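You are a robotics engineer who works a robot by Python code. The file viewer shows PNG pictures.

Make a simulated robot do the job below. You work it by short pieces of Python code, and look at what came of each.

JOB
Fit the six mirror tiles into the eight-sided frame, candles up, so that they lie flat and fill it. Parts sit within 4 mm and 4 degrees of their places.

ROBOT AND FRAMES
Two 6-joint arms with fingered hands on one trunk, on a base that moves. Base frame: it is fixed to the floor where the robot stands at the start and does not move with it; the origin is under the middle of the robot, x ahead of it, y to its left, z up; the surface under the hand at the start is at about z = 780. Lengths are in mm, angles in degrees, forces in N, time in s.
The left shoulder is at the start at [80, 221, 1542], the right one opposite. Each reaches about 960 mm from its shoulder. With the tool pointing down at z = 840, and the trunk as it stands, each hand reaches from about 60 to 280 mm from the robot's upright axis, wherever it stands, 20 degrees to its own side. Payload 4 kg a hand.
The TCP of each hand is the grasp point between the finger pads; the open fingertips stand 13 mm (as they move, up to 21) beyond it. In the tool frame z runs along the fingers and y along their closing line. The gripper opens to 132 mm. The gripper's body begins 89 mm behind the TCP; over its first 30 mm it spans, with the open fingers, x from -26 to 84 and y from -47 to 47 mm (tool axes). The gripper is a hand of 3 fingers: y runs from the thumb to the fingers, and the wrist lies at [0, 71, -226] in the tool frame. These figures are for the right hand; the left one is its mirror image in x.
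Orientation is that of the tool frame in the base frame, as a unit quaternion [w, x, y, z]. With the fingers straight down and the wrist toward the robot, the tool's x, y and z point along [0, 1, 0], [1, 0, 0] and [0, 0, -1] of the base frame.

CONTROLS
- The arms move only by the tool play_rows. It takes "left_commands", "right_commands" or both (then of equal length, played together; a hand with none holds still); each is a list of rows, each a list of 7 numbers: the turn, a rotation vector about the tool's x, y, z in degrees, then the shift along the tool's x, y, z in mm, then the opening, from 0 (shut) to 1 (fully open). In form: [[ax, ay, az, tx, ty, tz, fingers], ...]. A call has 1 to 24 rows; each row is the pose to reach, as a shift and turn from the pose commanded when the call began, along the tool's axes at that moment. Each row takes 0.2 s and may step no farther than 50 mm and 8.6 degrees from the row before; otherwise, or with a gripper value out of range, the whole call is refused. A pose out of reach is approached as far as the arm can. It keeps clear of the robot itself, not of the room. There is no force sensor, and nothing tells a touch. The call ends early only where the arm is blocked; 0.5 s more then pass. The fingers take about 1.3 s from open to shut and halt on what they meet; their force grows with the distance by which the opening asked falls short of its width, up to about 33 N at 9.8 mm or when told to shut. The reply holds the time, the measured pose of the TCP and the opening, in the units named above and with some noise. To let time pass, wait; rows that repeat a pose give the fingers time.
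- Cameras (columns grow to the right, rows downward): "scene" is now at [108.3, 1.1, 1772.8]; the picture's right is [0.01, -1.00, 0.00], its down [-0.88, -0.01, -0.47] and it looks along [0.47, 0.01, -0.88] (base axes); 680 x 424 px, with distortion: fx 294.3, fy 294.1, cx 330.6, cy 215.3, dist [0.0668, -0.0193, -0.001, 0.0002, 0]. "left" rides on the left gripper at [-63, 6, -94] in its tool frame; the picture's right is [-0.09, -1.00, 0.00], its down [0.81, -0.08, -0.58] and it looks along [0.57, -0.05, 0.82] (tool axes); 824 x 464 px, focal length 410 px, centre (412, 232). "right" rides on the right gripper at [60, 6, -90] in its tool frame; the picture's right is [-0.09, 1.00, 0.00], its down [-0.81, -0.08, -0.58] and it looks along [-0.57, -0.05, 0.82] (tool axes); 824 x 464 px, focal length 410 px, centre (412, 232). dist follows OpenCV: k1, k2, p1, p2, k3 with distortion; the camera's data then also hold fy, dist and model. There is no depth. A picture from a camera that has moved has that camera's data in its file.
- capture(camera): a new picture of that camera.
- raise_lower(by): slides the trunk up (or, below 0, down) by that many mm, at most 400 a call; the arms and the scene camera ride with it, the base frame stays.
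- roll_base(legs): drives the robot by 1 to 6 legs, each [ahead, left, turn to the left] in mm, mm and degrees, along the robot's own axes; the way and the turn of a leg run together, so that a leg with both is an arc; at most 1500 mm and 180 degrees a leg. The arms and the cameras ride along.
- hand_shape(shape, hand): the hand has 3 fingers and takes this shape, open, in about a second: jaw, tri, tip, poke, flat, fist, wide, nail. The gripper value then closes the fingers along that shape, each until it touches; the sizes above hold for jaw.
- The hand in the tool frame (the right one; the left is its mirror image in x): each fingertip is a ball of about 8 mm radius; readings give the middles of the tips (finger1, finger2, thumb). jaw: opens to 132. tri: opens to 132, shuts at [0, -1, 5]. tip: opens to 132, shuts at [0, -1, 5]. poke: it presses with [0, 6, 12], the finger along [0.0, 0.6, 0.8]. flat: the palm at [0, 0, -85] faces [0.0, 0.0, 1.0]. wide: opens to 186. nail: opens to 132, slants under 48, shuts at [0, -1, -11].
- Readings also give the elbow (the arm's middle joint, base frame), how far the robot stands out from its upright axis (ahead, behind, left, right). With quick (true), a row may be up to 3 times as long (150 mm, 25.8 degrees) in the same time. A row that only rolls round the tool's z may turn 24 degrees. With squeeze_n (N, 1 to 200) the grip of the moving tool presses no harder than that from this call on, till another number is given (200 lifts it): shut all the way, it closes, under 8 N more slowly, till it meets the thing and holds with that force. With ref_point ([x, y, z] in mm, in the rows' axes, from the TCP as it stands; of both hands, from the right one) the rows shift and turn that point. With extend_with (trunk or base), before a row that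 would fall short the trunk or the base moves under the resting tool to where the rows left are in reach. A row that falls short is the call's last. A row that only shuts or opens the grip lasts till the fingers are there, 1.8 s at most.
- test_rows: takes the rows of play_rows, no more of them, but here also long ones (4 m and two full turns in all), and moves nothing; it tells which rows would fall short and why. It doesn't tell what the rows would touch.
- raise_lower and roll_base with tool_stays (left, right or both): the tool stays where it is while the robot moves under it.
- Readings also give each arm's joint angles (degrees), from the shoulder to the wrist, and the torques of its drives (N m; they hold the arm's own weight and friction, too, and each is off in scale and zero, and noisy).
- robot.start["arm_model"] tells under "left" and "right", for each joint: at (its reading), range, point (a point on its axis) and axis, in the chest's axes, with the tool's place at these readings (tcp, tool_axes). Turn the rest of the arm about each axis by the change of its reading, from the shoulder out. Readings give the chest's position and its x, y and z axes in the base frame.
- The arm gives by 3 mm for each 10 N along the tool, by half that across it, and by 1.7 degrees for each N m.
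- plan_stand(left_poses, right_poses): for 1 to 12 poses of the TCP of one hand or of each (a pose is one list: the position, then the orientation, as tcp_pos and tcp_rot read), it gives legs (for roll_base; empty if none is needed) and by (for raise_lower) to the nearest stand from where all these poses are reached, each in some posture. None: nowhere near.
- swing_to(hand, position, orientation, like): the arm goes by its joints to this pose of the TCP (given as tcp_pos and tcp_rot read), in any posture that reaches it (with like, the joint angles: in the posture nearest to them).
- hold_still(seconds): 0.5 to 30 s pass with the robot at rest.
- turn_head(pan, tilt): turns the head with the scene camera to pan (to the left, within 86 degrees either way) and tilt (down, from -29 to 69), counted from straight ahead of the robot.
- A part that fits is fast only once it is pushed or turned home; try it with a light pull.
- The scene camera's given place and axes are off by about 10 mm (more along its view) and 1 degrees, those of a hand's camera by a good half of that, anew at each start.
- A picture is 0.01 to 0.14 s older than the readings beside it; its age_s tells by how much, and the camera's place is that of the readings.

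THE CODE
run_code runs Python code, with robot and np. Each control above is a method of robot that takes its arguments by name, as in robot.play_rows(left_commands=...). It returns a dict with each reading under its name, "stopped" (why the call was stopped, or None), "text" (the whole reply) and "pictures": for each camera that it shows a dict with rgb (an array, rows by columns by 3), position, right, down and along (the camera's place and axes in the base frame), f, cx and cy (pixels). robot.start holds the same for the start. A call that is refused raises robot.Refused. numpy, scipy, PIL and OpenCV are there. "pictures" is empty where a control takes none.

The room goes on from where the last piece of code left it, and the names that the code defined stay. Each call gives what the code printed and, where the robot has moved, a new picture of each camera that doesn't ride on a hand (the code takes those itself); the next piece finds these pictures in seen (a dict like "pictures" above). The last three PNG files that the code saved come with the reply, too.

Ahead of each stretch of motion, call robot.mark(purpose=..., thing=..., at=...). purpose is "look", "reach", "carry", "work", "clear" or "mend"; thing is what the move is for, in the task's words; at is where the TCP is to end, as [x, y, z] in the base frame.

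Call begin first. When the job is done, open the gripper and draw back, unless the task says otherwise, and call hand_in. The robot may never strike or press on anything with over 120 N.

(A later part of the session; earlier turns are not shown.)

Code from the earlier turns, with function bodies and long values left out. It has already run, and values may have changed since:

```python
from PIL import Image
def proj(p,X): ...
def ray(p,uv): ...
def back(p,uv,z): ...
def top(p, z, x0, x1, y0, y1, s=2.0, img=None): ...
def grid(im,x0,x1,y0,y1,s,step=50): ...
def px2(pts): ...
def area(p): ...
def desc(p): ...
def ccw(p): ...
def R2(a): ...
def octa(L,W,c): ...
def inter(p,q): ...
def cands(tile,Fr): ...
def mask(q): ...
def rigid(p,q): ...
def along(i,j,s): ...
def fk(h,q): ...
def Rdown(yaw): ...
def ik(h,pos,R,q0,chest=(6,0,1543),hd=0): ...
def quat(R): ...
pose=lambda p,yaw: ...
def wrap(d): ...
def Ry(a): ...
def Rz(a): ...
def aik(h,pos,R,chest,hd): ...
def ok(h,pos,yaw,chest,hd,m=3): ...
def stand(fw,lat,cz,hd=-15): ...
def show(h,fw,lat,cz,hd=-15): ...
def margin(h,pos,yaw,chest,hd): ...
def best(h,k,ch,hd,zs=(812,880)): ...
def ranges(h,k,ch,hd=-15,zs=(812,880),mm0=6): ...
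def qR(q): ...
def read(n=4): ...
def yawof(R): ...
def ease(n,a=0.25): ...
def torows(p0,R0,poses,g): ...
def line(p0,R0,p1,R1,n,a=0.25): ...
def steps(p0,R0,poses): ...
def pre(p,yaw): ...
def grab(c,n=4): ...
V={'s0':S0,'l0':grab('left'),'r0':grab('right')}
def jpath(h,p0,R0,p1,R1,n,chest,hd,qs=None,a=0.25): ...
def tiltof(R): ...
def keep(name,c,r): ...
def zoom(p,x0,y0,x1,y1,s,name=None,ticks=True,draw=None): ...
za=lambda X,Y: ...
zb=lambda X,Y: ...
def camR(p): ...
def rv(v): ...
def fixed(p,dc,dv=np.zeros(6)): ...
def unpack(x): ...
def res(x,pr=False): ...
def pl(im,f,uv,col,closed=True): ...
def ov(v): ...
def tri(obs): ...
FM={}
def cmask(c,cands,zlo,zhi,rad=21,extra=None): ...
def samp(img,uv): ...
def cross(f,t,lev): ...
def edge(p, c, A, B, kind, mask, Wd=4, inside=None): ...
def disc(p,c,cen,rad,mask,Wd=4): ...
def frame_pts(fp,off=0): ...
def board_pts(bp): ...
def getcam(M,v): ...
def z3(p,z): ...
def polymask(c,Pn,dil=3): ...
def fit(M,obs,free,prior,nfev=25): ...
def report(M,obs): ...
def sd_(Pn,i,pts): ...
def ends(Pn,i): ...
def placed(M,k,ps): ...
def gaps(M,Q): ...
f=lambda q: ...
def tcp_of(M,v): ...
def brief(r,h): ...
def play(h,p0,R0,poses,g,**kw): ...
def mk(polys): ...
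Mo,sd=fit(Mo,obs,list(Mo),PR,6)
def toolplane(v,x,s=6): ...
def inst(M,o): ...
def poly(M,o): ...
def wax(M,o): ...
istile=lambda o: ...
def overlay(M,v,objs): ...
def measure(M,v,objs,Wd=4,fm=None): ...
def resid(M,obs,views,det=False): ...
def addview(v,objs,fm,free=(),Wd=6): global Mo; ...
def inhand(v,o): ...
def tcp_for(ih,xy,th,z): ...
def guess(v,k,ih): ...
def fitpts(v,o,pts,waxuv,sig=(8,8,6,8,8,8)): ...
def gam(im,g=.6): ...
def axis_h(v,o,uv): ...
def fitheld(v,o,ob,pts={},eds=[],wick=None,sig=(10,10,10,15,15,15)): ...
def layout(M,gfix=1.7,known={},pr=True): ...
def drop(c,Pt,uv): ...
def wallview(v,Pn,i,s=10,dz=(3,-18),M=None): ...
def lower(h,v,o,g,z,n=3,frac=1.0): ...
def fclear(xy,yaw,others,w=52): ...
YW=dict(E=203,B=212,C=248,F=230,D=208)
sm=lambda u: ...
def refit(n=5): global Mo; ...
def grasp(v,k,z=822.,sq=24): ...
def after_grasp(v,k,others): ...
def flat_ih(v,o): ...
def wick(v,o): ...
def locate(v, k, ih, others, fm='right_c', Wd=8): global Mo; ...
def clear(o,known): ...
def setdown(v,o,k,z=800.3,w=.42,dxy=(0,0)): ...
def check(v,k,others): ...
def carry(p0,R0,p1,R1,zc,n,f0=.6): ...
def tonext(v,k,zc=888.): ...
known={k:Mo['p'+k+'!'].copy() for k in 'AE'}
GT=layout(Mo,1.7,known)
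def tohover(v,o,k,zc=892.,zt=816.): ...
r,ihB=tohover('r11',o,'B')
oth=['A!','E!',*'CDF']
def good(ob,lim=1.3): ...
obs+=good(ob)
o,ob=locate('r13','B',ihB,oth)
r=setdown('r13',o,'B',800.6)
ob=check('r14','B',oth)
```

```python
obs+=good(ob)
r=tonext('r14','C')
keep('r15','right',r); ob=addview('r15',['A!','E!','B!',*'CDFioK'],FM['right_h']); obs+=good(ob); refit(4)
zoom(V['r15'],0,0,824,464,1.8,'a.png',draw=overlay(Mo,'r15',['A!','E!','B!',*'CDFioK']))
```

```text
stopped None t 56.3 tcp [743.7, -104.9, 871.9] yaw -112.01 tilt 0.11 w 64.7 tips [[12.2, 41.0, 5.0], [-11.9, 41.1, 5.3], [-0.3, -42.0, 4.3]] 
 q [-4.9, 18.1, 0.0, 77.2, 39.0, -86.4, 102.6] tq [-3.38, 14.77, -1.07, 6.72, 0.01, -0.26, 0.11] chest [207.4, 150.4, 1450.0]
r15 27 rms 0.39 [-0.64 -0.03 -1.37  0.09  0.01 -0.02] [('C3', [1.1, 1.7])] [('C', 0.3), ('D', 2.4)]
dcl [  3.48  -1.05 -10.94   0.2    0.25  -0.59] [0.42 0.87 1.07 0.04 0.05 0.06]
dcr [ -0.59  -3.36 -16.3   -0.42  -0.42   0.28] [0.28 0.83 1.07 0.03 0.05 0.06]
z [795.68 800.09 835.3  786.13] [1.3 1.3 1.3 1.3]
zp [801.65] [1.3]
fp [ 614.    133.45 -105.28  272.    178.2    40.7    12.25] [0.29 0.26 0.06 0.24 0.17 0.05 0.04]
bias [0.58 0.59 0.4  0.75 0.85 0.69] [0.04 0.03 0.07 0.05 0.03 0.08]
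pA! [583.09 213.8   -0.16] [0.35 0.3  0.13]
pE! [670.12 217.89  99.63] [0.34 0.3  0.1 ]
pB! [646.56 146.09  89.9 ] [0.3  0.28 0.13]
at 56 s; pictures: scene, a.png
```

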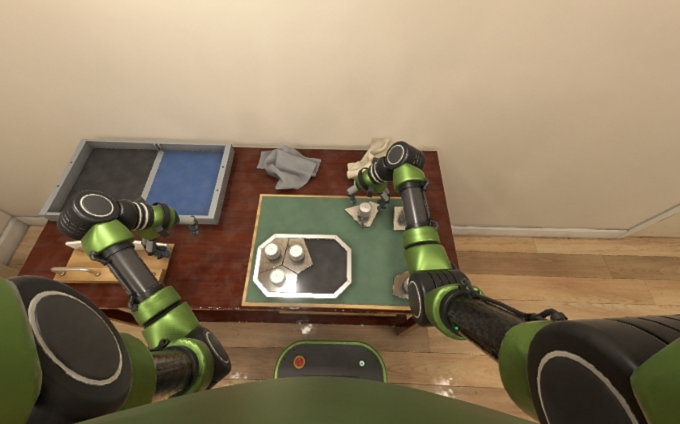

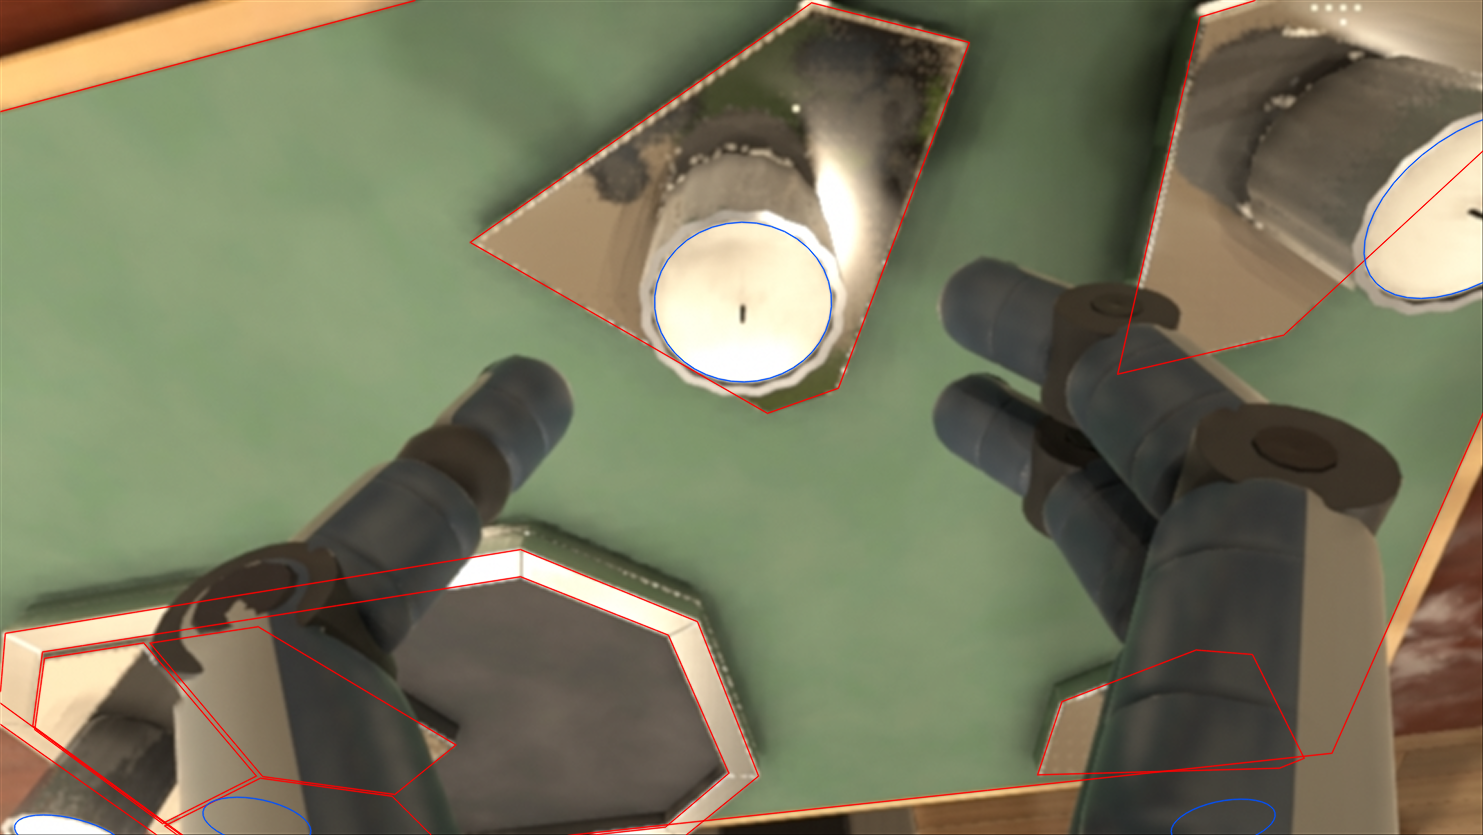

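```python
known={k:Mo['p'+k+'!'].copy() for k in 'AEB'}; GT=layout(Mo,1.7,known)
def grasp(v,k,sq=24):
    p0,R0=tcp_of(Mo,v); R1=Rdown(YW[k]); tgt=np.r_[Mo['c'+k],Mo['z'][0]+27]-R1@[.5,1.2,0]; print('in',(tgt-p0).round(1))
    ps=line(p0,R0,tgt,R1,5,0.35)
    return play('right',p0,R0,ps+[ps[-1]],[.5]*5+[0],squeeze_n=sq)
oth=['A!','E!','B!',*'DF']
r=grasp('r15','C')
keep('r16','right',r); o,ob,ihC=after_grasp('r16','C',oth); obs+=good([x for x in ob if x[2]!=o]); w0=wick('r16',o); print(w0,[(x[2],x[3]) for x in ob if x[0]=='e' and x[2]==o])
zoom(V['r16'],0,0,824,464,1.8,'a.png',draw=overlay(Mo,'r16',[o,*oth,*'ioK']))
if np.abs(ihC[0]-ihB[0]).max()<2 and 32<r['right_gripper_width']<38:
    r,ihC=tohover('r16',o,'C')
    keep('r17','right',r); o,ob=locate('r17','C',ihC,oth); print(wick('r17',o)); clear(o,known)
    zoom(V['r17'],0,0,824,464,1.8,'b.png',draw=overlay(Mo,'r17',[o,*oth,*'ioK']))
```

```text
[('A4', [1.3, 1.6]), ('A5', [0.7, 0.7]), ('A0', [0.7, 0.7]), ('E0', [1.1, 1.8]), ('E1', [1.7, 1.8]), ('E2', [1.9, 1.9]), ('B2', [2.5, 2.7]), ('C0', [1.6, 1.7]), ('C1', [1.7, 1.6]), ('D1', [1.7, 1.6]), ('D2', [1.5, 1.6]), ('D3', [1.4, 1.9]), ('F4', [1.9, 2.1]), ('F5', [1.4, 1.3])]
[('AE', [1.9, 2.1]), ('AB', [1.7, 2.0]), ('AF', [3.8, 2.8]), ('EB', [2.3, 2.6]), ('BC', [1.9, 2.0]), ('BF', [1.8, 1.6]), ('CD', [1.9, 2.0]), ('CF', [3.2, 2.7]), ('DF', [2.5, 1.0])]
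{'C': [649.8, 66.6, -20.0], 'D': [578.4, 35.3, 40.1], 'F': [553.6, 111.1, 9.3], 'A': [583.1, 213.8, -0.2], 'E': [670.1, 217.9, 99.6], 'B': [646.6, 146.1, 89.9]}
in [  2.4   1.3 -49.1]
stopped None t 59.8 tcp [746.3, -104.3, 823.8] yaw -112.01 tilt 0.11 w 35.7 tips [[12.1, 24.6, 5.0], [-11.8, 24.8, 4.8], [-0.5, -25.1, 3.9]] 
 q [-5.2, 19.6, 0.0, 67.0, 39.6, -79.5, 97.2] tq [-3.15, 15.97, -1.11, 6.42, 0.19, -0.35, 0.17] chest [207.4, 150.3, 1450.0]
r16 20 rms 0.36 [ 0.37 -0.24  0.5  -0.01  0.03  0.1 ] [('B!3', [1.2, 0.3])] [('C@r16', 0.6)]
pC@r16 [ 745.63 -104.51  796.19    0.18   -0.01   -0.02] [0.09 0.12 0.17 0.13 0.25 0.1 ]
in hand [-1.   1.7 27.4]
[424.00367256 266.39325132] [('C@r16', 0), ('C@r16', 1), ('C@r16', 2), ('C@r16', 4)]
to [651.8  67.3 843.4] -131.9 0.3
stopped None t 62.9 tcp [651.4, 66.9, 845.5] yaw -132.09 tilt 0.34 w 35.6 tips [[12.1, 24.6, 5.0], [-11.8, 24.8, 4.8], [-0.5, -25.1, 3.9]] 
 q [-29.7, 1.3, 0.0, 94.2, 22.9, -62.6, 142.2] tq [-2.95, 10.27, -1.12, 7.0, -0.03, 0.12, 0.12] chest [208.4, 150.3, 1450.2]
r17 21 rms 0.81 [-0.44 -0.89 -1.3   0.29  0.11 -0.19] [('E!1', [-1.9, -1.8]), ('E!2', [1.0, 1.0]), ('B!4', [1.9, 1.1]), ('i1', [-0.6, -1.0]), ('i7', [-1.0, -0.5]), ('o1', [-2.0, -1.5])] [('B!', 0.9)]
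sd [0.16 0.17 0.14 0.04 0.04 0.04] tile [650.85  66.47 816.33   0.06   0.09 -20.28] goal [649.82  66.59 -19.97]
[426.09689069 264.09485115]
gaps [('C0', [0.3, 0.9]), ('C1', [1.1, 1.2])] [('BC', [2.4, 2.1]), ('CD?', [2.4, 3.0]), ('CF?', [4.1, 3.8])]
at 63 s; pictures: scene, a.png, b.png
```

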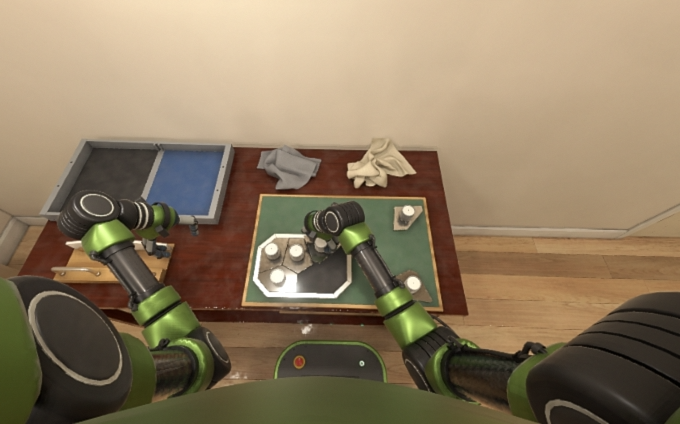

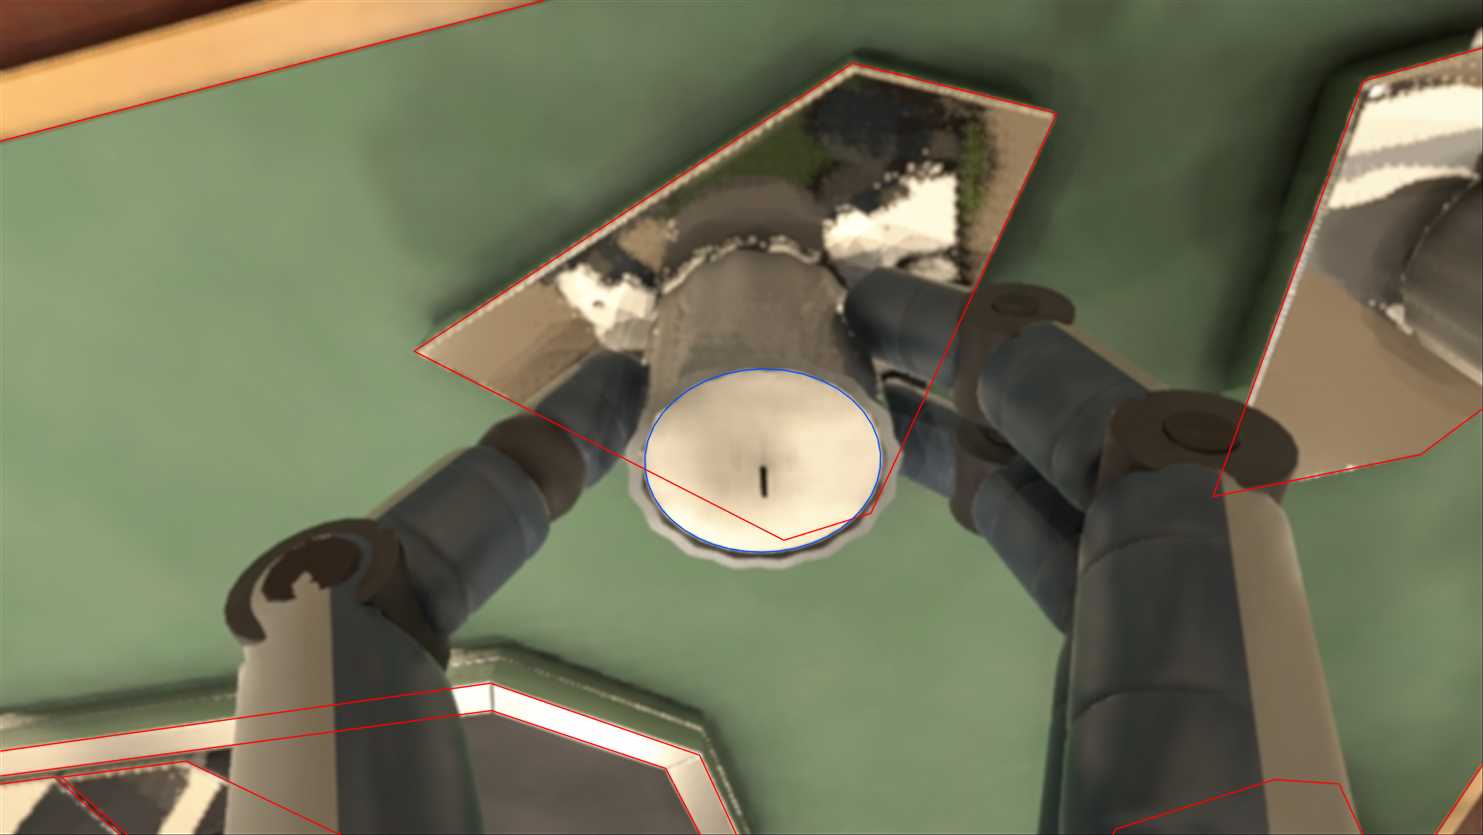

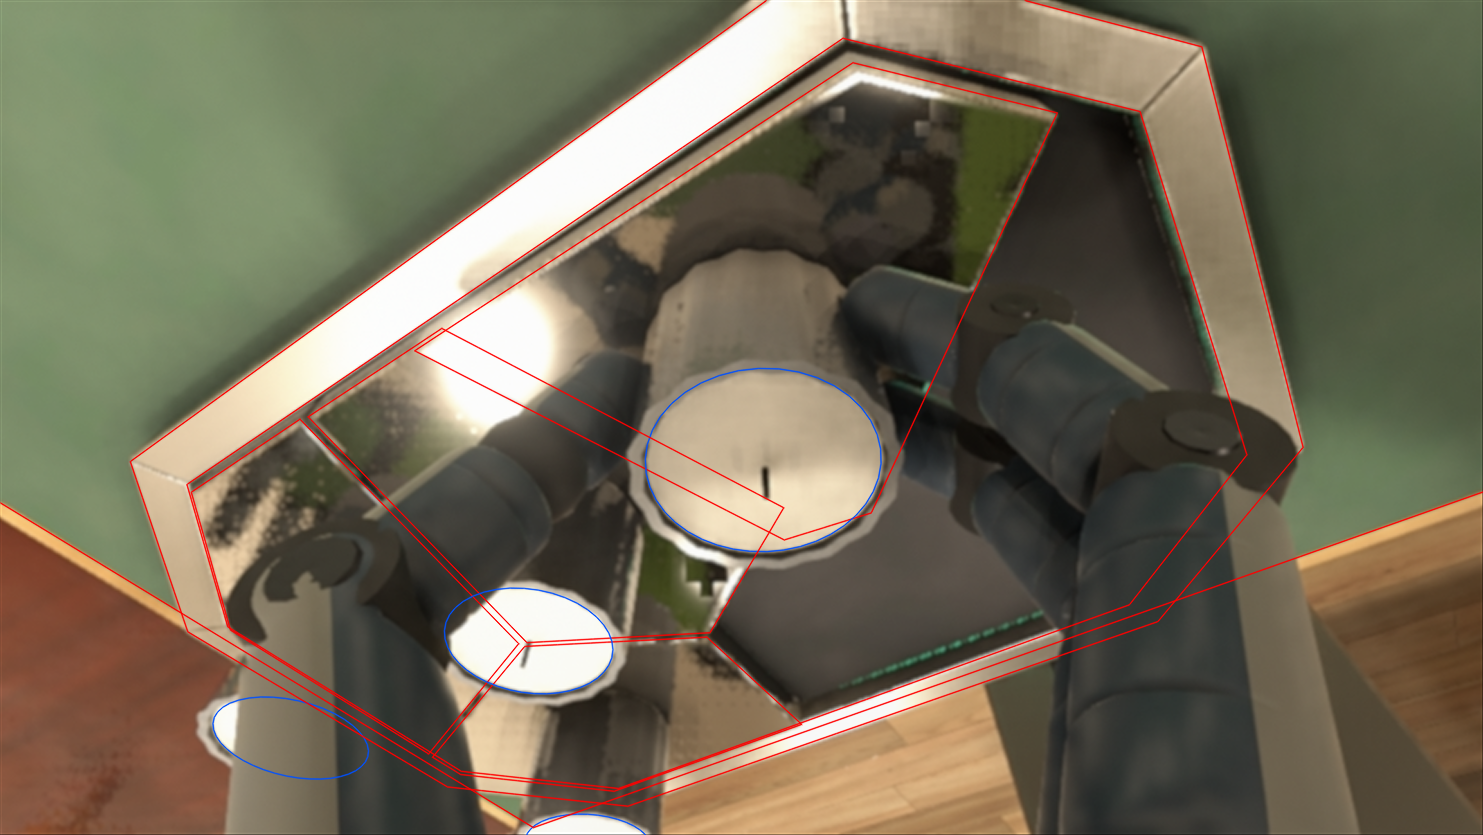

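```python
r,_=lower('right','r17',o,GT['C']+[-.2,0,0],805,4)
keep('r18','right',r); o,ob=locate('r18','C',ihC,oth); print(wick('r18',o)); clear(o,known)
zoom(V['r18'],0,0,824,464,1.8,'a.png',draw=overlay(Mo,'r18',[o,*oth,*'ioK']))
zoom(V['r18'],200,0,680,280,3,'b.png')
```

```text
move [ -1.3   0.2 -11.3]
stopped None t 64.2 tcp [651.4, 67.1, 832.3] yaw -131.94 tilt 0.34 w 35.6 tips [[12.1, 24.6, 5.0], [-11.8, 24.8, 4.8], [-0.5, -25.1, 3.9]] 
 q [-29.9, 1.4, 0.0, 92.0, 23.4, -60.6, 141.3] tq [-2.55, 10.39, -1.15, 7.61, -0.07, 0.17, 0.12] chest [208.4, 150.3, 1450.2]
r18 22 rms 0.69 [-0.08 -0.87 -1.16  0.35  0.13 -0.21] [('E!1', [-1.2, -1.5]), ('E!2', [1.1, 0.9]), ('B!4', [1.1, 0.6]), ('i1', [-0.7, -1.1]), ('o1', [-2.2, -1.4])] [('E!', 0.7), ('B!', 0.9)]
sd [0.14 0.13 0.12 0.03 0.03 0.04] tile [650.14  67.48 803.24   0.12   0.11 -20.23] goal [649.82  66.59 -19.97]
[426.14278934 262.38261147]
gaps [('C0', [1.3, 1.8]), ('C1', [2.4, 2.4])] [('BC', [1.3, 1.0]), ('CD?', [2.3, 2.9]), ('CF?', [3.0, 2.7])]
at 64 s; pictures: scene, a.png, b.png
```

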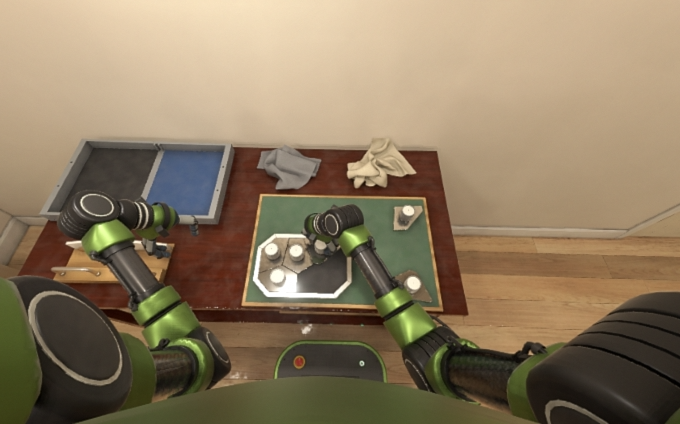

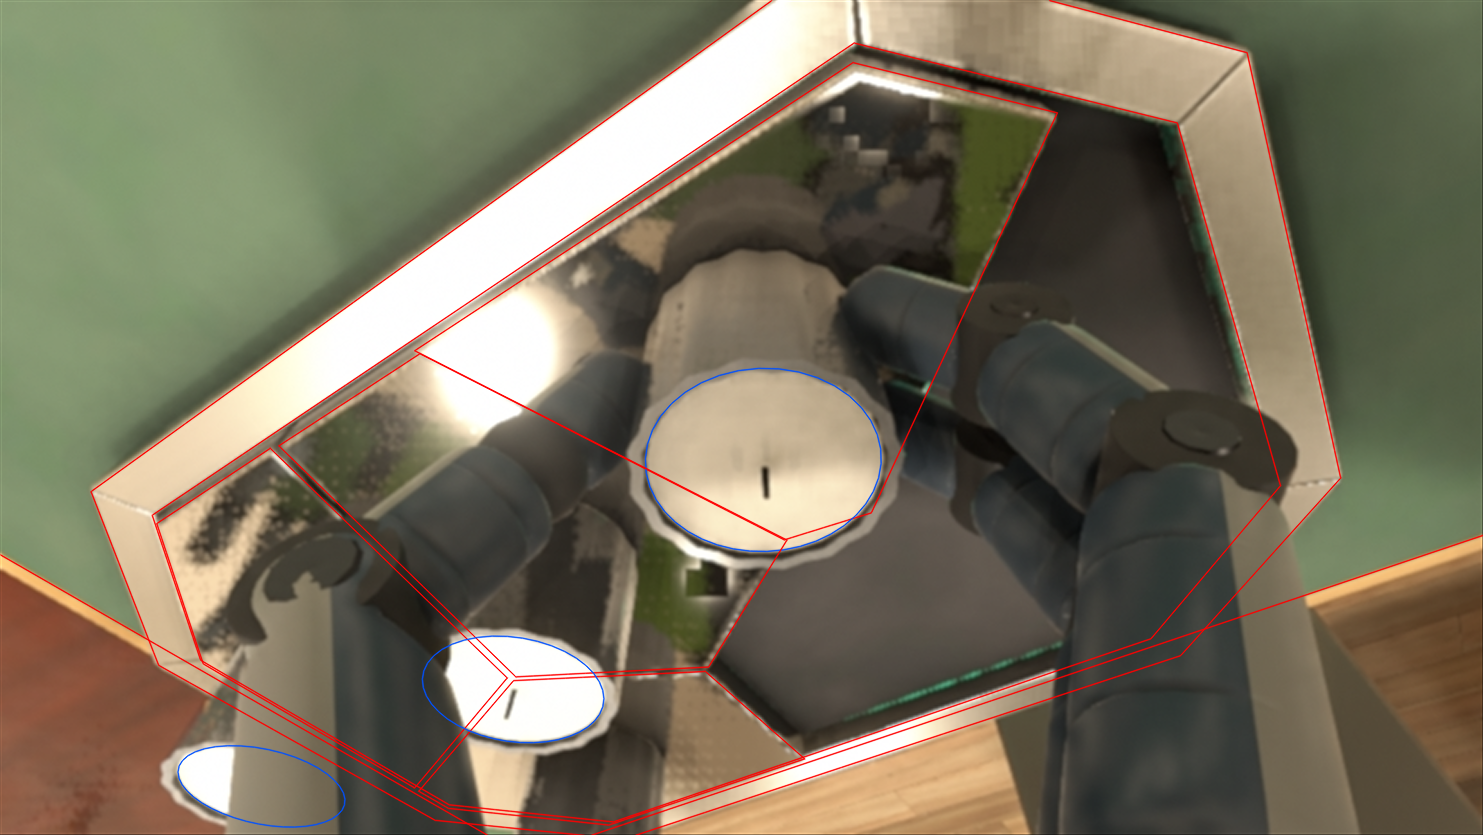

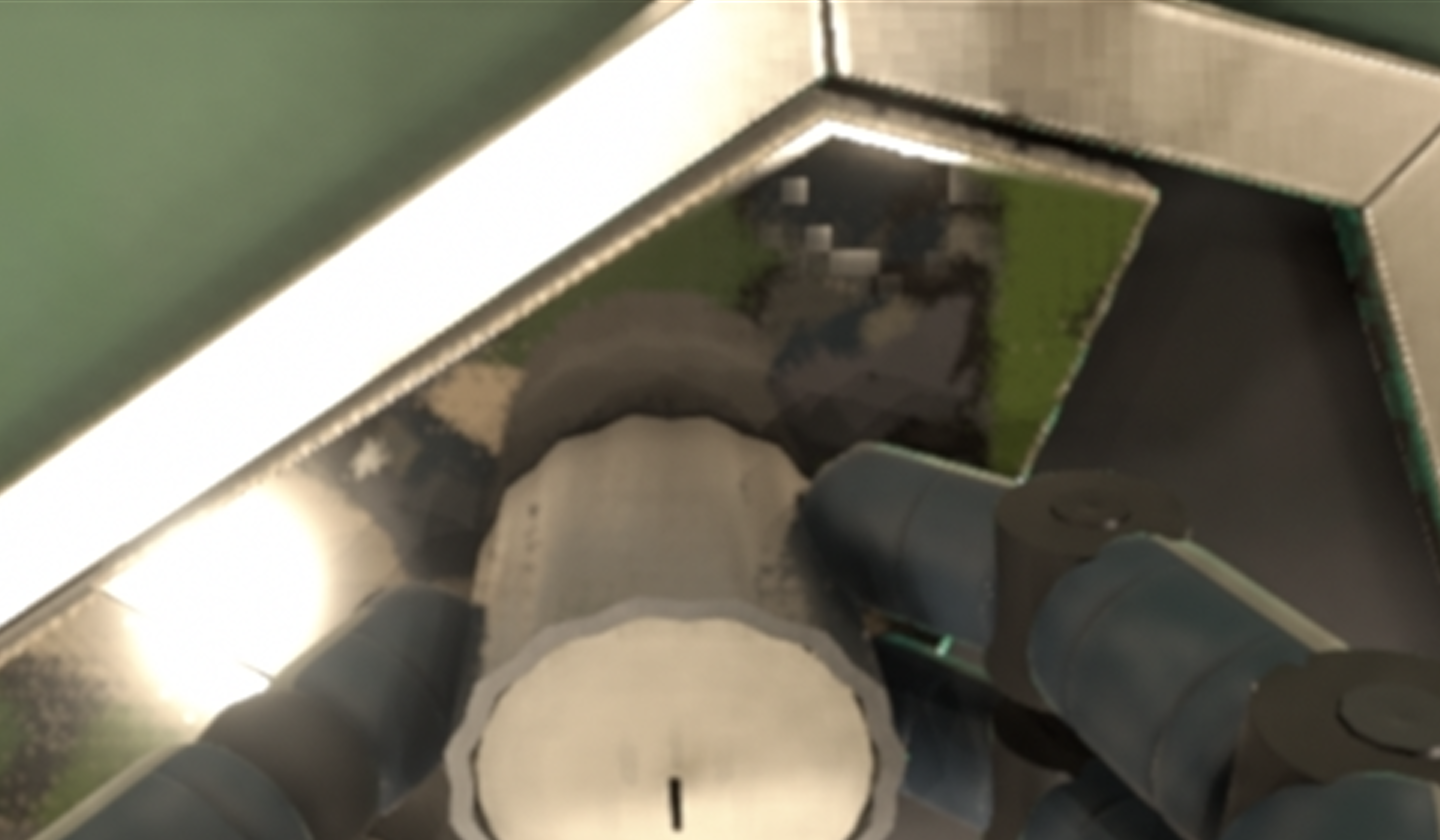

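```python
r=setdown('r18',o,'C',800.5,dxy=(0,-.3))
keep('r19','right',r); ob=check('r19','C',oth)
zoom(V['r19'],0,0,824,464,1.8,'a.png',draw=overlay(Mo,'r19',['C!',*oth,*'ioK']))
```

```text
down [ 0.  -0.3 -2.7]
stopped None t 65.7 tcp [651.2, 65.7, 829.5] yaw -132.09 tilt 0.34 w 55.4 tips [[11.7, 35.2, 5.1], [-11.9, 35.2, 5.2], [-0.2, -36.5, 3.2]] 
 q [-29.8, 1.3, 0.0, 91.7, 23.5, -60.2, 141.1] tq [-3.13, 9.71, -1.09, 6.83, -0.16, -0.06, 0.17] chest [208.3, 150.3, 1450.2]
r19 24 rms 0.87 [-0.12 -0.99 -1.09  0.11  0.12 -0.2 ] [('C!0', [2.5, 2.5]), ('E!1', [-1.6, -1.6]), ('E!2', [0.8, 1.0]), ('B!3', [0.4, 1.0]), ('B!4', [1.4, 0.7]), ('o1', [-2.1, -1.5])] [('C!', 0.6), ('B!', 1.1)]
pC! [650.35  66.75 -20.77] [0.11 0.07 0.1 ]
[('C!', 0), ('C!', 1), ('C!', 2), ('C!', 4), ('A!', 2), ('A!', 3), ('E!', 1), ('E!', 2), ('E!', 3), ('B!', 2), ('B!', 3), ('B!', 4)]
gaps [('C0', [0.3, 1.8]), ('C1', [1.7, 2.0])] [('BC', [2.5, 1.4]), ('CD', [1.6, 3.1]), ('CF', [3.5, 3.3])]
at 66 s; pictures: scene, a.png
```

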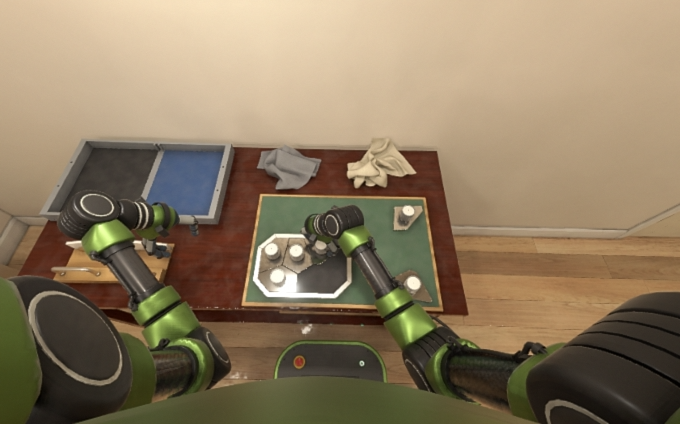

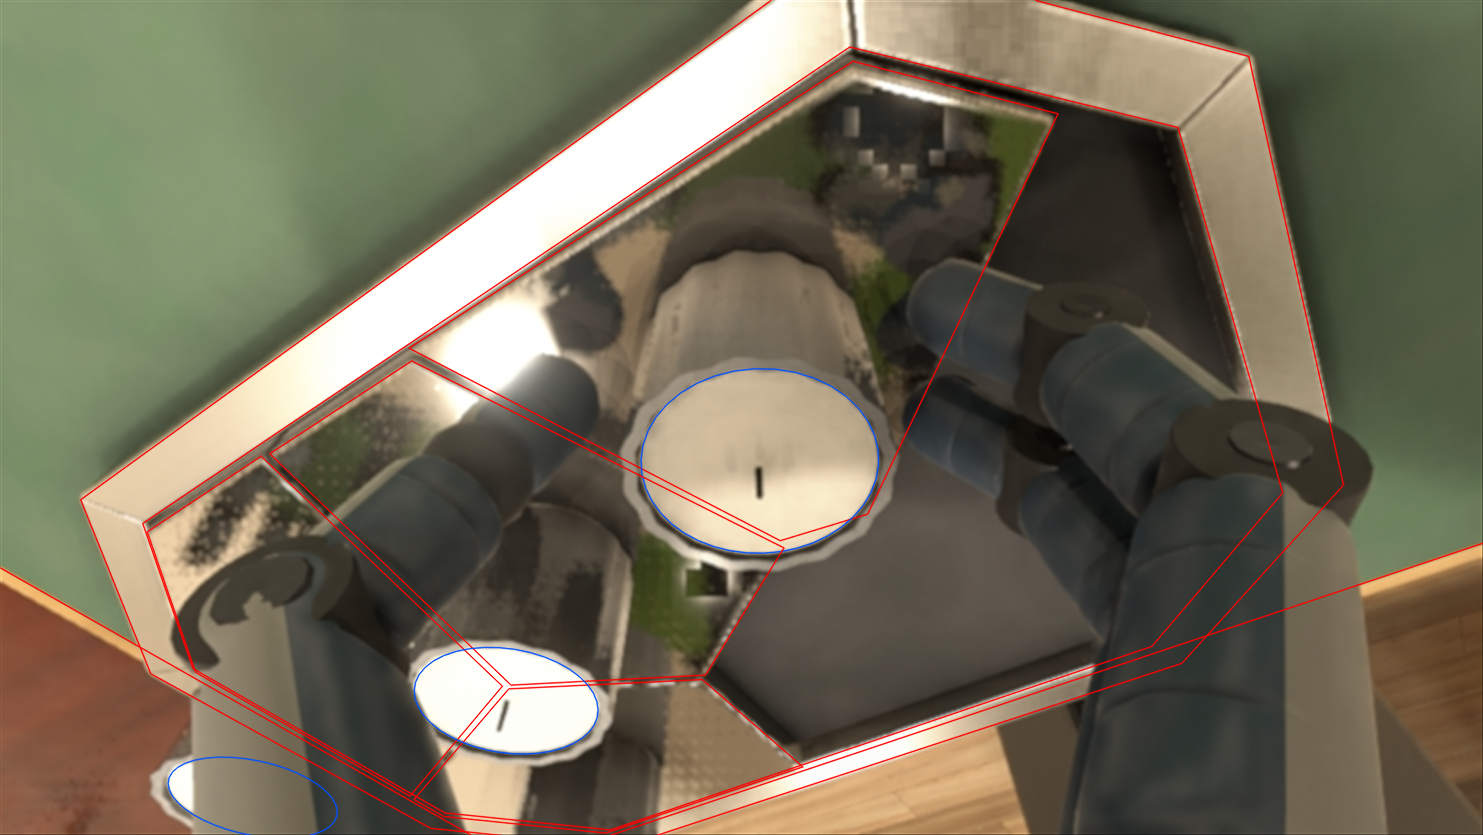

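```python
obs+=good(ob)
r=tonext('r19','F')
oth=['A!','E!','B!','C!','D']
keep('r20','right',r); ob=addview('r20',[*oth,*'FioK'],FM['right_h']); obs+=good(ob,2); refit(4)
print([(x[2],x[3]) for x in ob if x[0]=='e']); print(desc(Mo['tF']))
zoom(V['r20'],0,0,824,464,1.8,'a.png',draw=overlay(Mo,'r20',[*oth,*'FioK']))
zoom(V['r0'],40,0,260,140,6,'b.png',draw=overlay(Mo,'r0',['F']))
```

```text
stopped None t 69.5 tcp [470.8, -166.8, 871.7] yaw -129.77 tilt 0.16 w 66.1 tips [[12.2, 41.6, 4.6], [-12.2, 41.1, 4.9], [0.4, -41.1, 4.3]] 
 q [19.5, -21.6, 0.0, 119.7, 39.8, -92.7, 99.3] tq [-3.7, 1.63, -1.09, 6.08, 0.05, -0.31, 0.18] chest [205.8, 150.0, 1449.5]
r20 17 rms 0.49 [ 0.28  1.11 -0.24 -0.04  0.04  0.04] [('F1', [1.4, 0.1]), ('F5', [1.8, 1.1])] [('F', 0.4)]
dcl [  3.39  -0.96 -11.05   0.2    0.26  -0.6 ] [0.41 0.86 1.06 0.04 0.05 0.06]
dcr [ -0.68  -3.42 -16.41  -0.44  -0.4    0.26] [0.27 0.82 1.05 0.03 0.04 0.05]
z [795.78 800.17 835.37 786.25] [1.28 1.28 1.29 1.29]
zp [801.82] [1.28]
fp [ 613.96  133.44 -105.26  272.05  178.18   40.72   12.31] [0.27 0.25 0.06 0.22 0.16 0.05 0.04]
bias [0.6  0.56 0.42 0.78 0.83 0.72] [0.04 0.03 0.07 0.05 0.03 0.08]
pA! [583.05 213.83  -0.21] [0.33 0.29 0.13]
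pE! [670.06 218.01  99.61] [0.32 0.29 0.1 ]
pB! [646.65 146.21  90.02] [0.28 0.26 0.12]
pC! [650.58  66.84 -20.73] [0.27 0.25 0.13]
[('A!', 3), ('F', 0), ('F', 1), ('F', 2), ('F', 3), ('F', 5), ('i', 2), ('i', 3), ('i', 4), ('o', 2), ('o', 3), ('o', 4), ('K', 1), ('K', 1), ('K', 2), ('K', 2), ('K', 2)]
<90> 55.9 <125> 54.2 <135> 22.4 <132> 89.5 <98> 10.6 <140> 106.3  area -7152
at 70 s; pictures: scene, a.png, b.png
```

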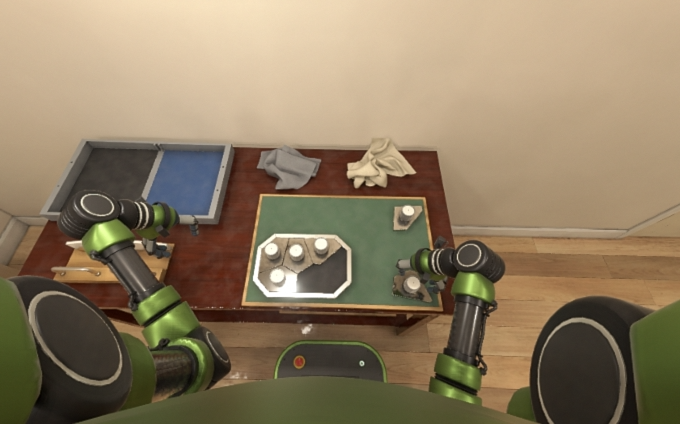

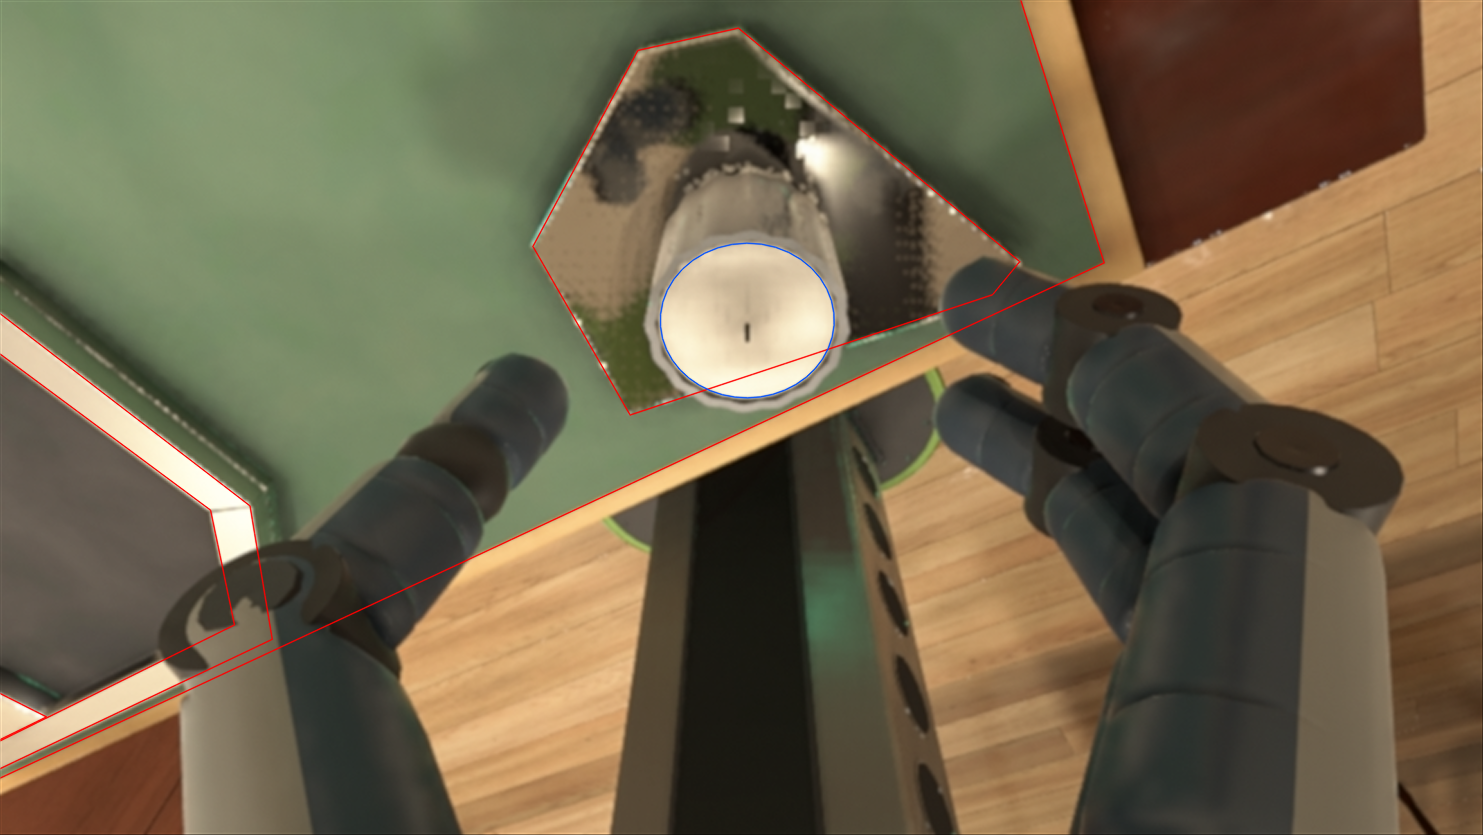

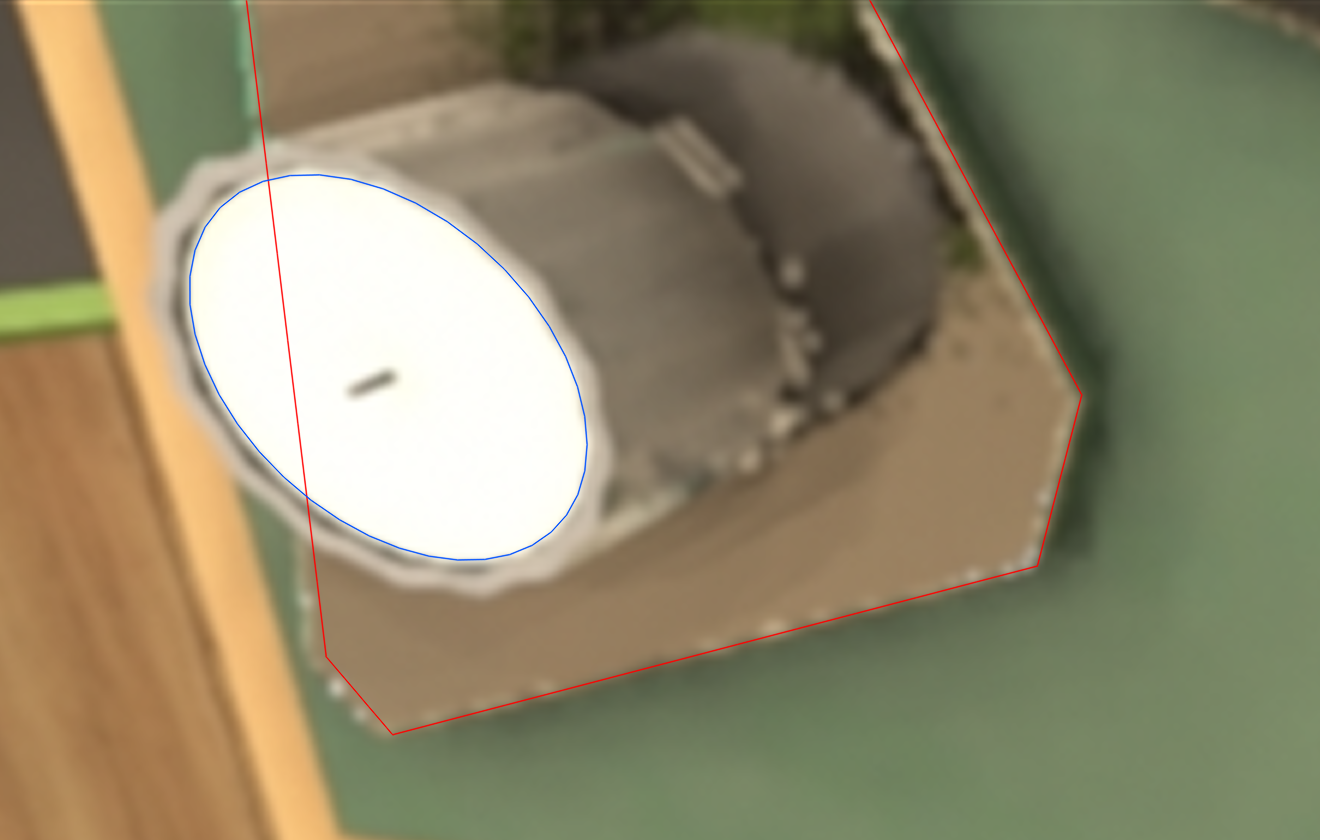

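```python
Image.fromarray(gam(zoom(V['r20'],330,150,590,250,5.5,draw=overlay(Mo,'r20',['F'])),.7)).save('a.png')
Image.fromarray(gam(zoom(V['r1'],410,90,545,200,9,draw=overlay(Mo,'r1',['F'])),.7)).save('b.png')
D=resid(Mo,obs,sorted({x[1] for x in obs}),True)
print([(x[1],x[3],d.round(1).tolist()) for x,d in zip(obs,D) if x[0]=='e' and x[2]=='F' and x[3] in(0,3,4,5)])
print([(x[1],x[3],d.round(1).tolist()) for x,d in zip(obs,D) if x[0]=='e' and x[2]=='D'])
```

```text
[('l3', 0, [-0.0, -0.3]), ('l3', 5, [0.2, 0.1]), ('l2', 0, [0.0, -0.3]), ('l2', 3, [-0.1, -0.2]), ('l2', 5, [-0.2, -0.1]), ('l1', 0, [0.1, -0.5]), ('l1', 5, [-1.0, 0.0]), ('r3', 0, [0.1, -0.2]), ('r3', 5, [-0.3, -0.1]), ('r2', 0, [0.0, 0.0]), ('r2', 3, [0.2, -0.8]), ('r2', 5, [-0.3, 0.1]), ('r1', 0, [3.2, 1.7]), ('r1', 3, [-0.5, 0.3]), ('r1', 5, [-0.4, -0.4]), ('r0', 3, [0.0, -0.0]), ('r0', 5, [0.9, 1.3]), ('r4', 5, [-0.6, 0.1]), ('r5', 0, [0.2, 0.4]), ('r5', 5, [-0.7, 0.0]), ('r15', 0, [-0.1, -0.6]), ('r20', 0, [-0.1, -0.5]), ('r20', 3, [0.1, -0.0]), ('r20', 5, [0.7, 1.1])]
[('l3', 0, [0.1, 0.0]), ('l3', 4, [-0.0, -0.1]), ('l2', 0, [-0.1, -0.1]), ('l2', 4, [-0.1, 0.1]), ('l1', 2, [0.0, -0.0]), ('l1', 3, [0.4, 0.3]), ('l1', 4, [-0.2, 0.0]), ('r3', 2, [0.2, 0.1]), ('r3', 3, [-0.0, 0.0]), ('r3', 4, [0.2, 0.4]), ('r2', 2, [0.0, 0.0]), ('r2', 3, [0.0, 0.2]), ('r2', 4, [0.1, 0.3]), ('r0', 0, [-0.1, 0.0]), ('r0', 1, [-0.0, 0.0]), ('r0', 2, [-0.0, 0.2]), ('r0', 3, [0.3, -0.2]), ('r0', 4, [-0.0, 0.2]), ('l4', 2, [-0.1, -0.1]), ('l4', 3, [0.1, -0.0]), ('l4', 4, [-0.2, 0.1]), ('r15', 2, [-0.1, -0.0]), ('r15', 3, [-0.1, -0.2]), ('r15', 4, [-0.2, 0.1]), ('r16', 0, [-0.1, 0.1]), ('r16', 2, [-0.2, -0.1]), ('r16', 3, [0.0, -0.4]), ('r16', 4, [-0.1, -0.3])]
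at 70 s; pictures: a.png, b.png
```

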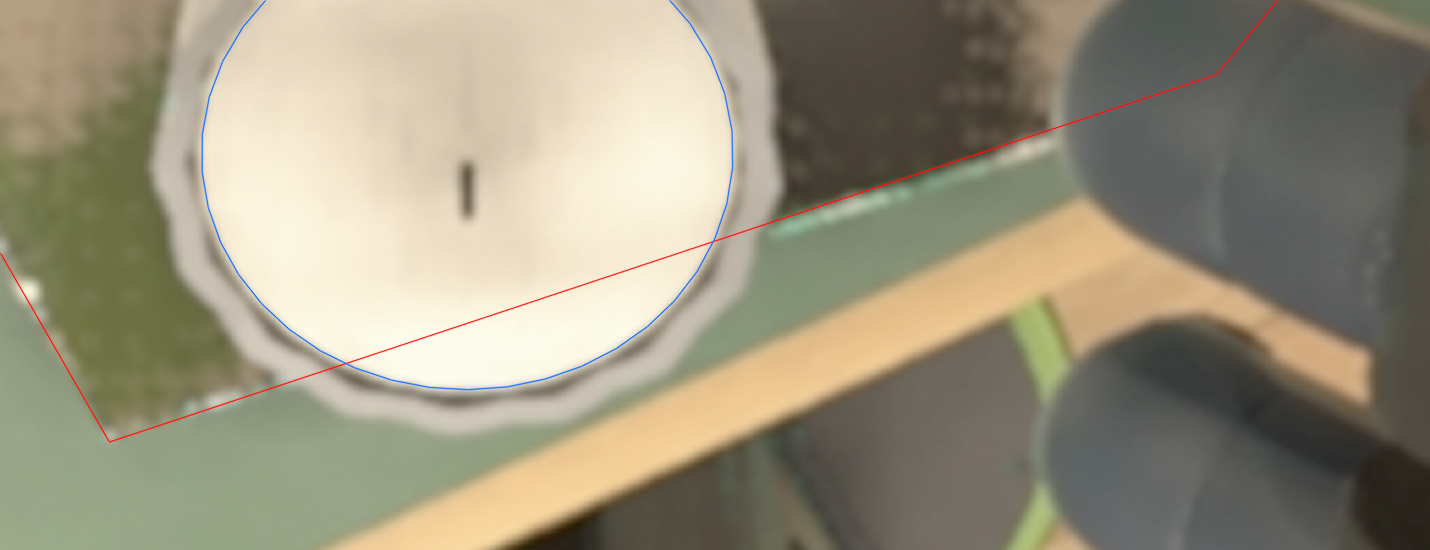

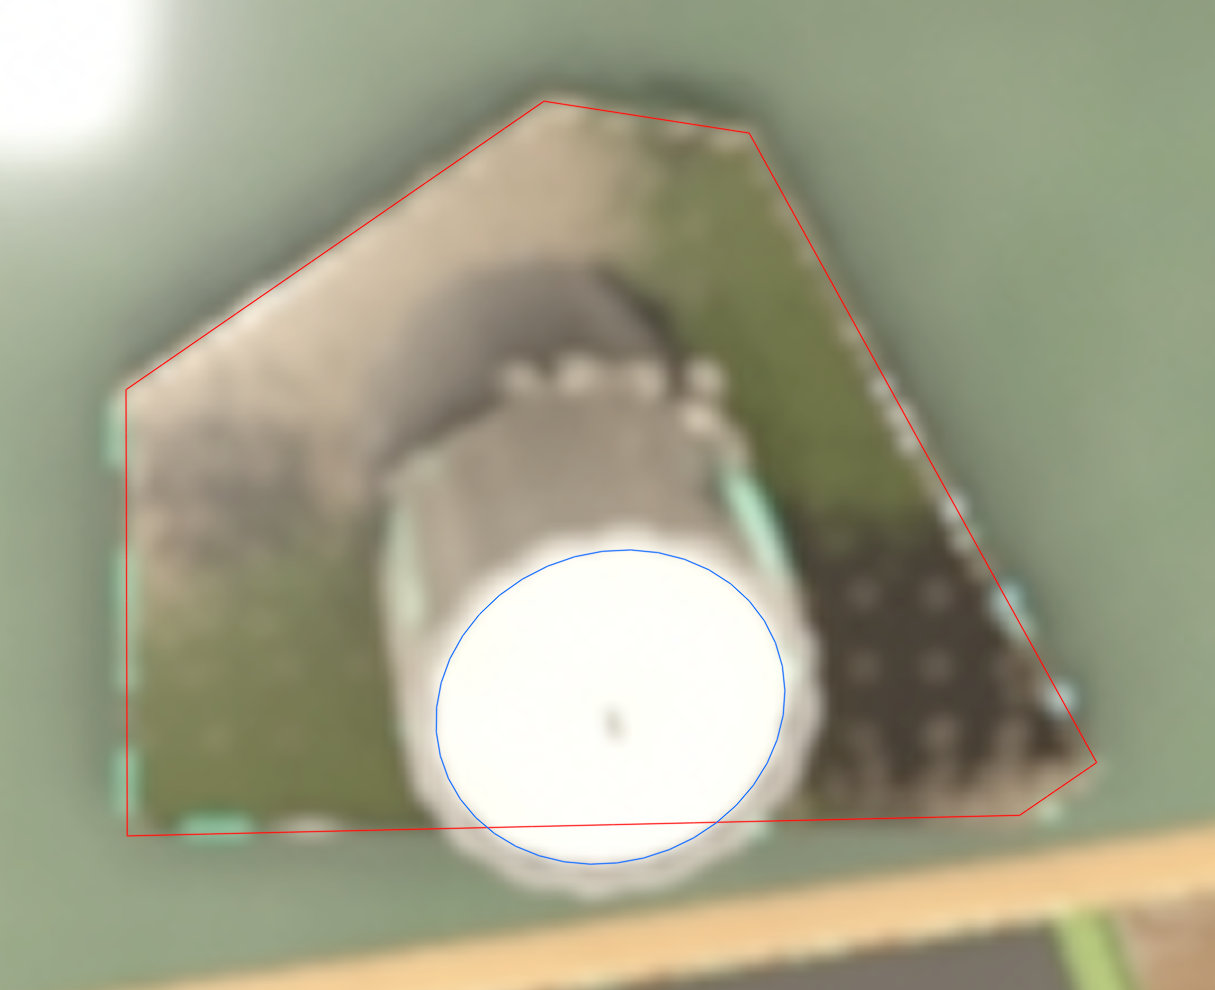

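```python
obs=[x for x in obs if not(x[0]=='e' and x[2]=='F' and ((x[3]==5 and x[1] in('r0','r20','r1')) or (x[3]==0 and x[1]=='r1')))]
def manual(v,o,i,pts,sig=.35):
    c=getcam(Mo,v); Pn=poly(Mo,o); a,b=proj(c,Pn[i]),proj(c,Pn[(i+1)%len(Pn)]); d=(b-a)/np.linalg.norm(b-a); n=np.array([-d[1],d[0]])
    if (proj(c,Pn.mean(0))-a)@n<0: n=-n
    return ('e',v,o,i,np.array(pts,float),n,sig)
obs+=[manual('r20','F',5,[(370,224.7),(475.5,192.5),(519.1,178.7)],.25),manual('r0','F',5,[(79.3,10),(89.5,100)]),manual('r0','F',4,[(94.3,115),(100.8,121.3)])]
refit(5); print(desc(Mo['tF']))
known={k:Mo['p'+k+'!'].copy() for k in 'AEBC'}; GT=layout(Mo,1.7,known)
Gn=layout(Mo,2.3,{},False); print({k:(GT[k]-Gn[k]).round(1).tolist() for k in GT})
r=grasp('r20','F')
keep('r21','right',r); o,ob,ihF=after_grasp('r21','F',oth); w0=wick('r21',o); print(w0,[(x[2],x[3]) for x in ob if x[0]=='e' and x[2]==o])
zoom(V['r21'],0,0,824,464,1.8,'a.png',draw=overlay(Mo,'r21',[o,*oth,*'ioK']))
```

```text
dcl [  3.42  -1.03 -11.06   0.2    0.26  -0.6 ] [0.41 0.86 1.06 0.04 0.05 0.06]
dcr [ -0.69  -3.49 -16.41  -0.44  -0.4    0.26] [0.27 0.82 1.05 0.03 0.04 0.05]
z [795.76 800.15 835.35 786.25] [1.28 1.28 1.29 1.29]
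zp [801.79] [1.28]
fp [ 614.01  133.41 -105.26  272.05  178.17   40.71   12.31] [0.27 0.25 0.06 0.22 0.16 0.05 0.04]
bias [0.58 0.56 0.39 0.76 0.83 0.69] [0.04 0.03 0.07 0.05 0.03 0.08]
pA! [583.11 213.81  -0.22] [0.33 0.29 0.13]
pE! [670.11 217.99  99.6 ] [0.32 0.29 0.1 ]
pB! [646.69 146.19  90.02] [0.28 0.26 0.12]
pC! [650.63  66.82 -20.73] [0.27 0.25 0.13]
<91> 55.7 <125> 54.3 <135> 22.4 <132> 91.0 <105> 10.7 <131> 108.1  area -7296
[('A4', [1.3, 1.6]), ('A5', [0.7, 0.7]), ('A0', [0.6, 0.6]), ('E0', [1.0, 1.7]), ('E1', [1.7, 1.7]), ('E2', [1.9, 2.0]), ('B2', [2.5, 2.7]), ('C0', [0.1, 1.4]), ('C1', [1.4, 2.0]), ('D1', [1.7, 1.6]), ('D2', [1.7, 1.6]), ('D3', [1.5, 1.9]), ('F4', [1.9, 1.2]), ('F5', [1.5, 1.5])]
[('AE', [1.8, 2.0]), ('AB', [1.6, 2.1]), ('AF', [2.6, 2.5]), ('EB', [2.2, 2.6]), ('BC', [2.8, 1.5]), ('BF', [0.4, 1.1]), ('CD', [1.8, 3.2]), ('CF', [2.9, 3.2]), ('DF', [1.9, 1.7])]
{'D': [578.5, 35.3, 40.1], 'F': [554.6, 111.7, 10.1], 'A': [583.1, 213.8, -0.2], 'E': [670.1, 218.0, 99.6], 'B': [646.7, 146.2, 90.0], 'C': [650.6, 66.8, -20.7]}
{'D': [-0.1, -0.6, -0.1], 'F': [-0.4, -0.0, -0.1], 'A': [-0.1, 1.6, -0.1], 'E': [0.4, 0.5, -0.3], 'B': [-0.8, -0.1, -0.2], 'C': [1.0, -0.4, -0.8]}
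in [ -0.8   2.8 -49.1]
stopped None t 72.7 tcp [469.5, -162.3, 824.6] yaw -129.77 tilt 0.16 w 34.5 tips [[11.9, 25.8, 5.1], [-11.9, 25.4, 5.3], [0.5, -23.7, 3.6]] 
 q [18.9, -21.7, 0.0, 111.6, 39.7, -86.0, 94.5] tq [-3.56, 2.58, -1.14, 6.75, 0.0, -0.43, 0.22] chest [206.0, 150.0, 1449.5]
r21 17 rms 0.28 [-0.01  1.18 -0.09  0.03 -0.01  0.01] [] [('F@r21', 0.7)]
pF@r21 [ 469.82 -164.96  795.99    0.41   -0.24   -0.25] [0.16 0.09 0.19 0.13 0.19 0.13]
in hand [ 1.3  2.7 26.7]
[427.65770052 261.10155776] [('F@r21', 0), ('F@r21', 1), ('F@r21', 2), ('F@r21', 3), ('F@r21', 5)]
at 73 s; pictures: scene, a.png
```

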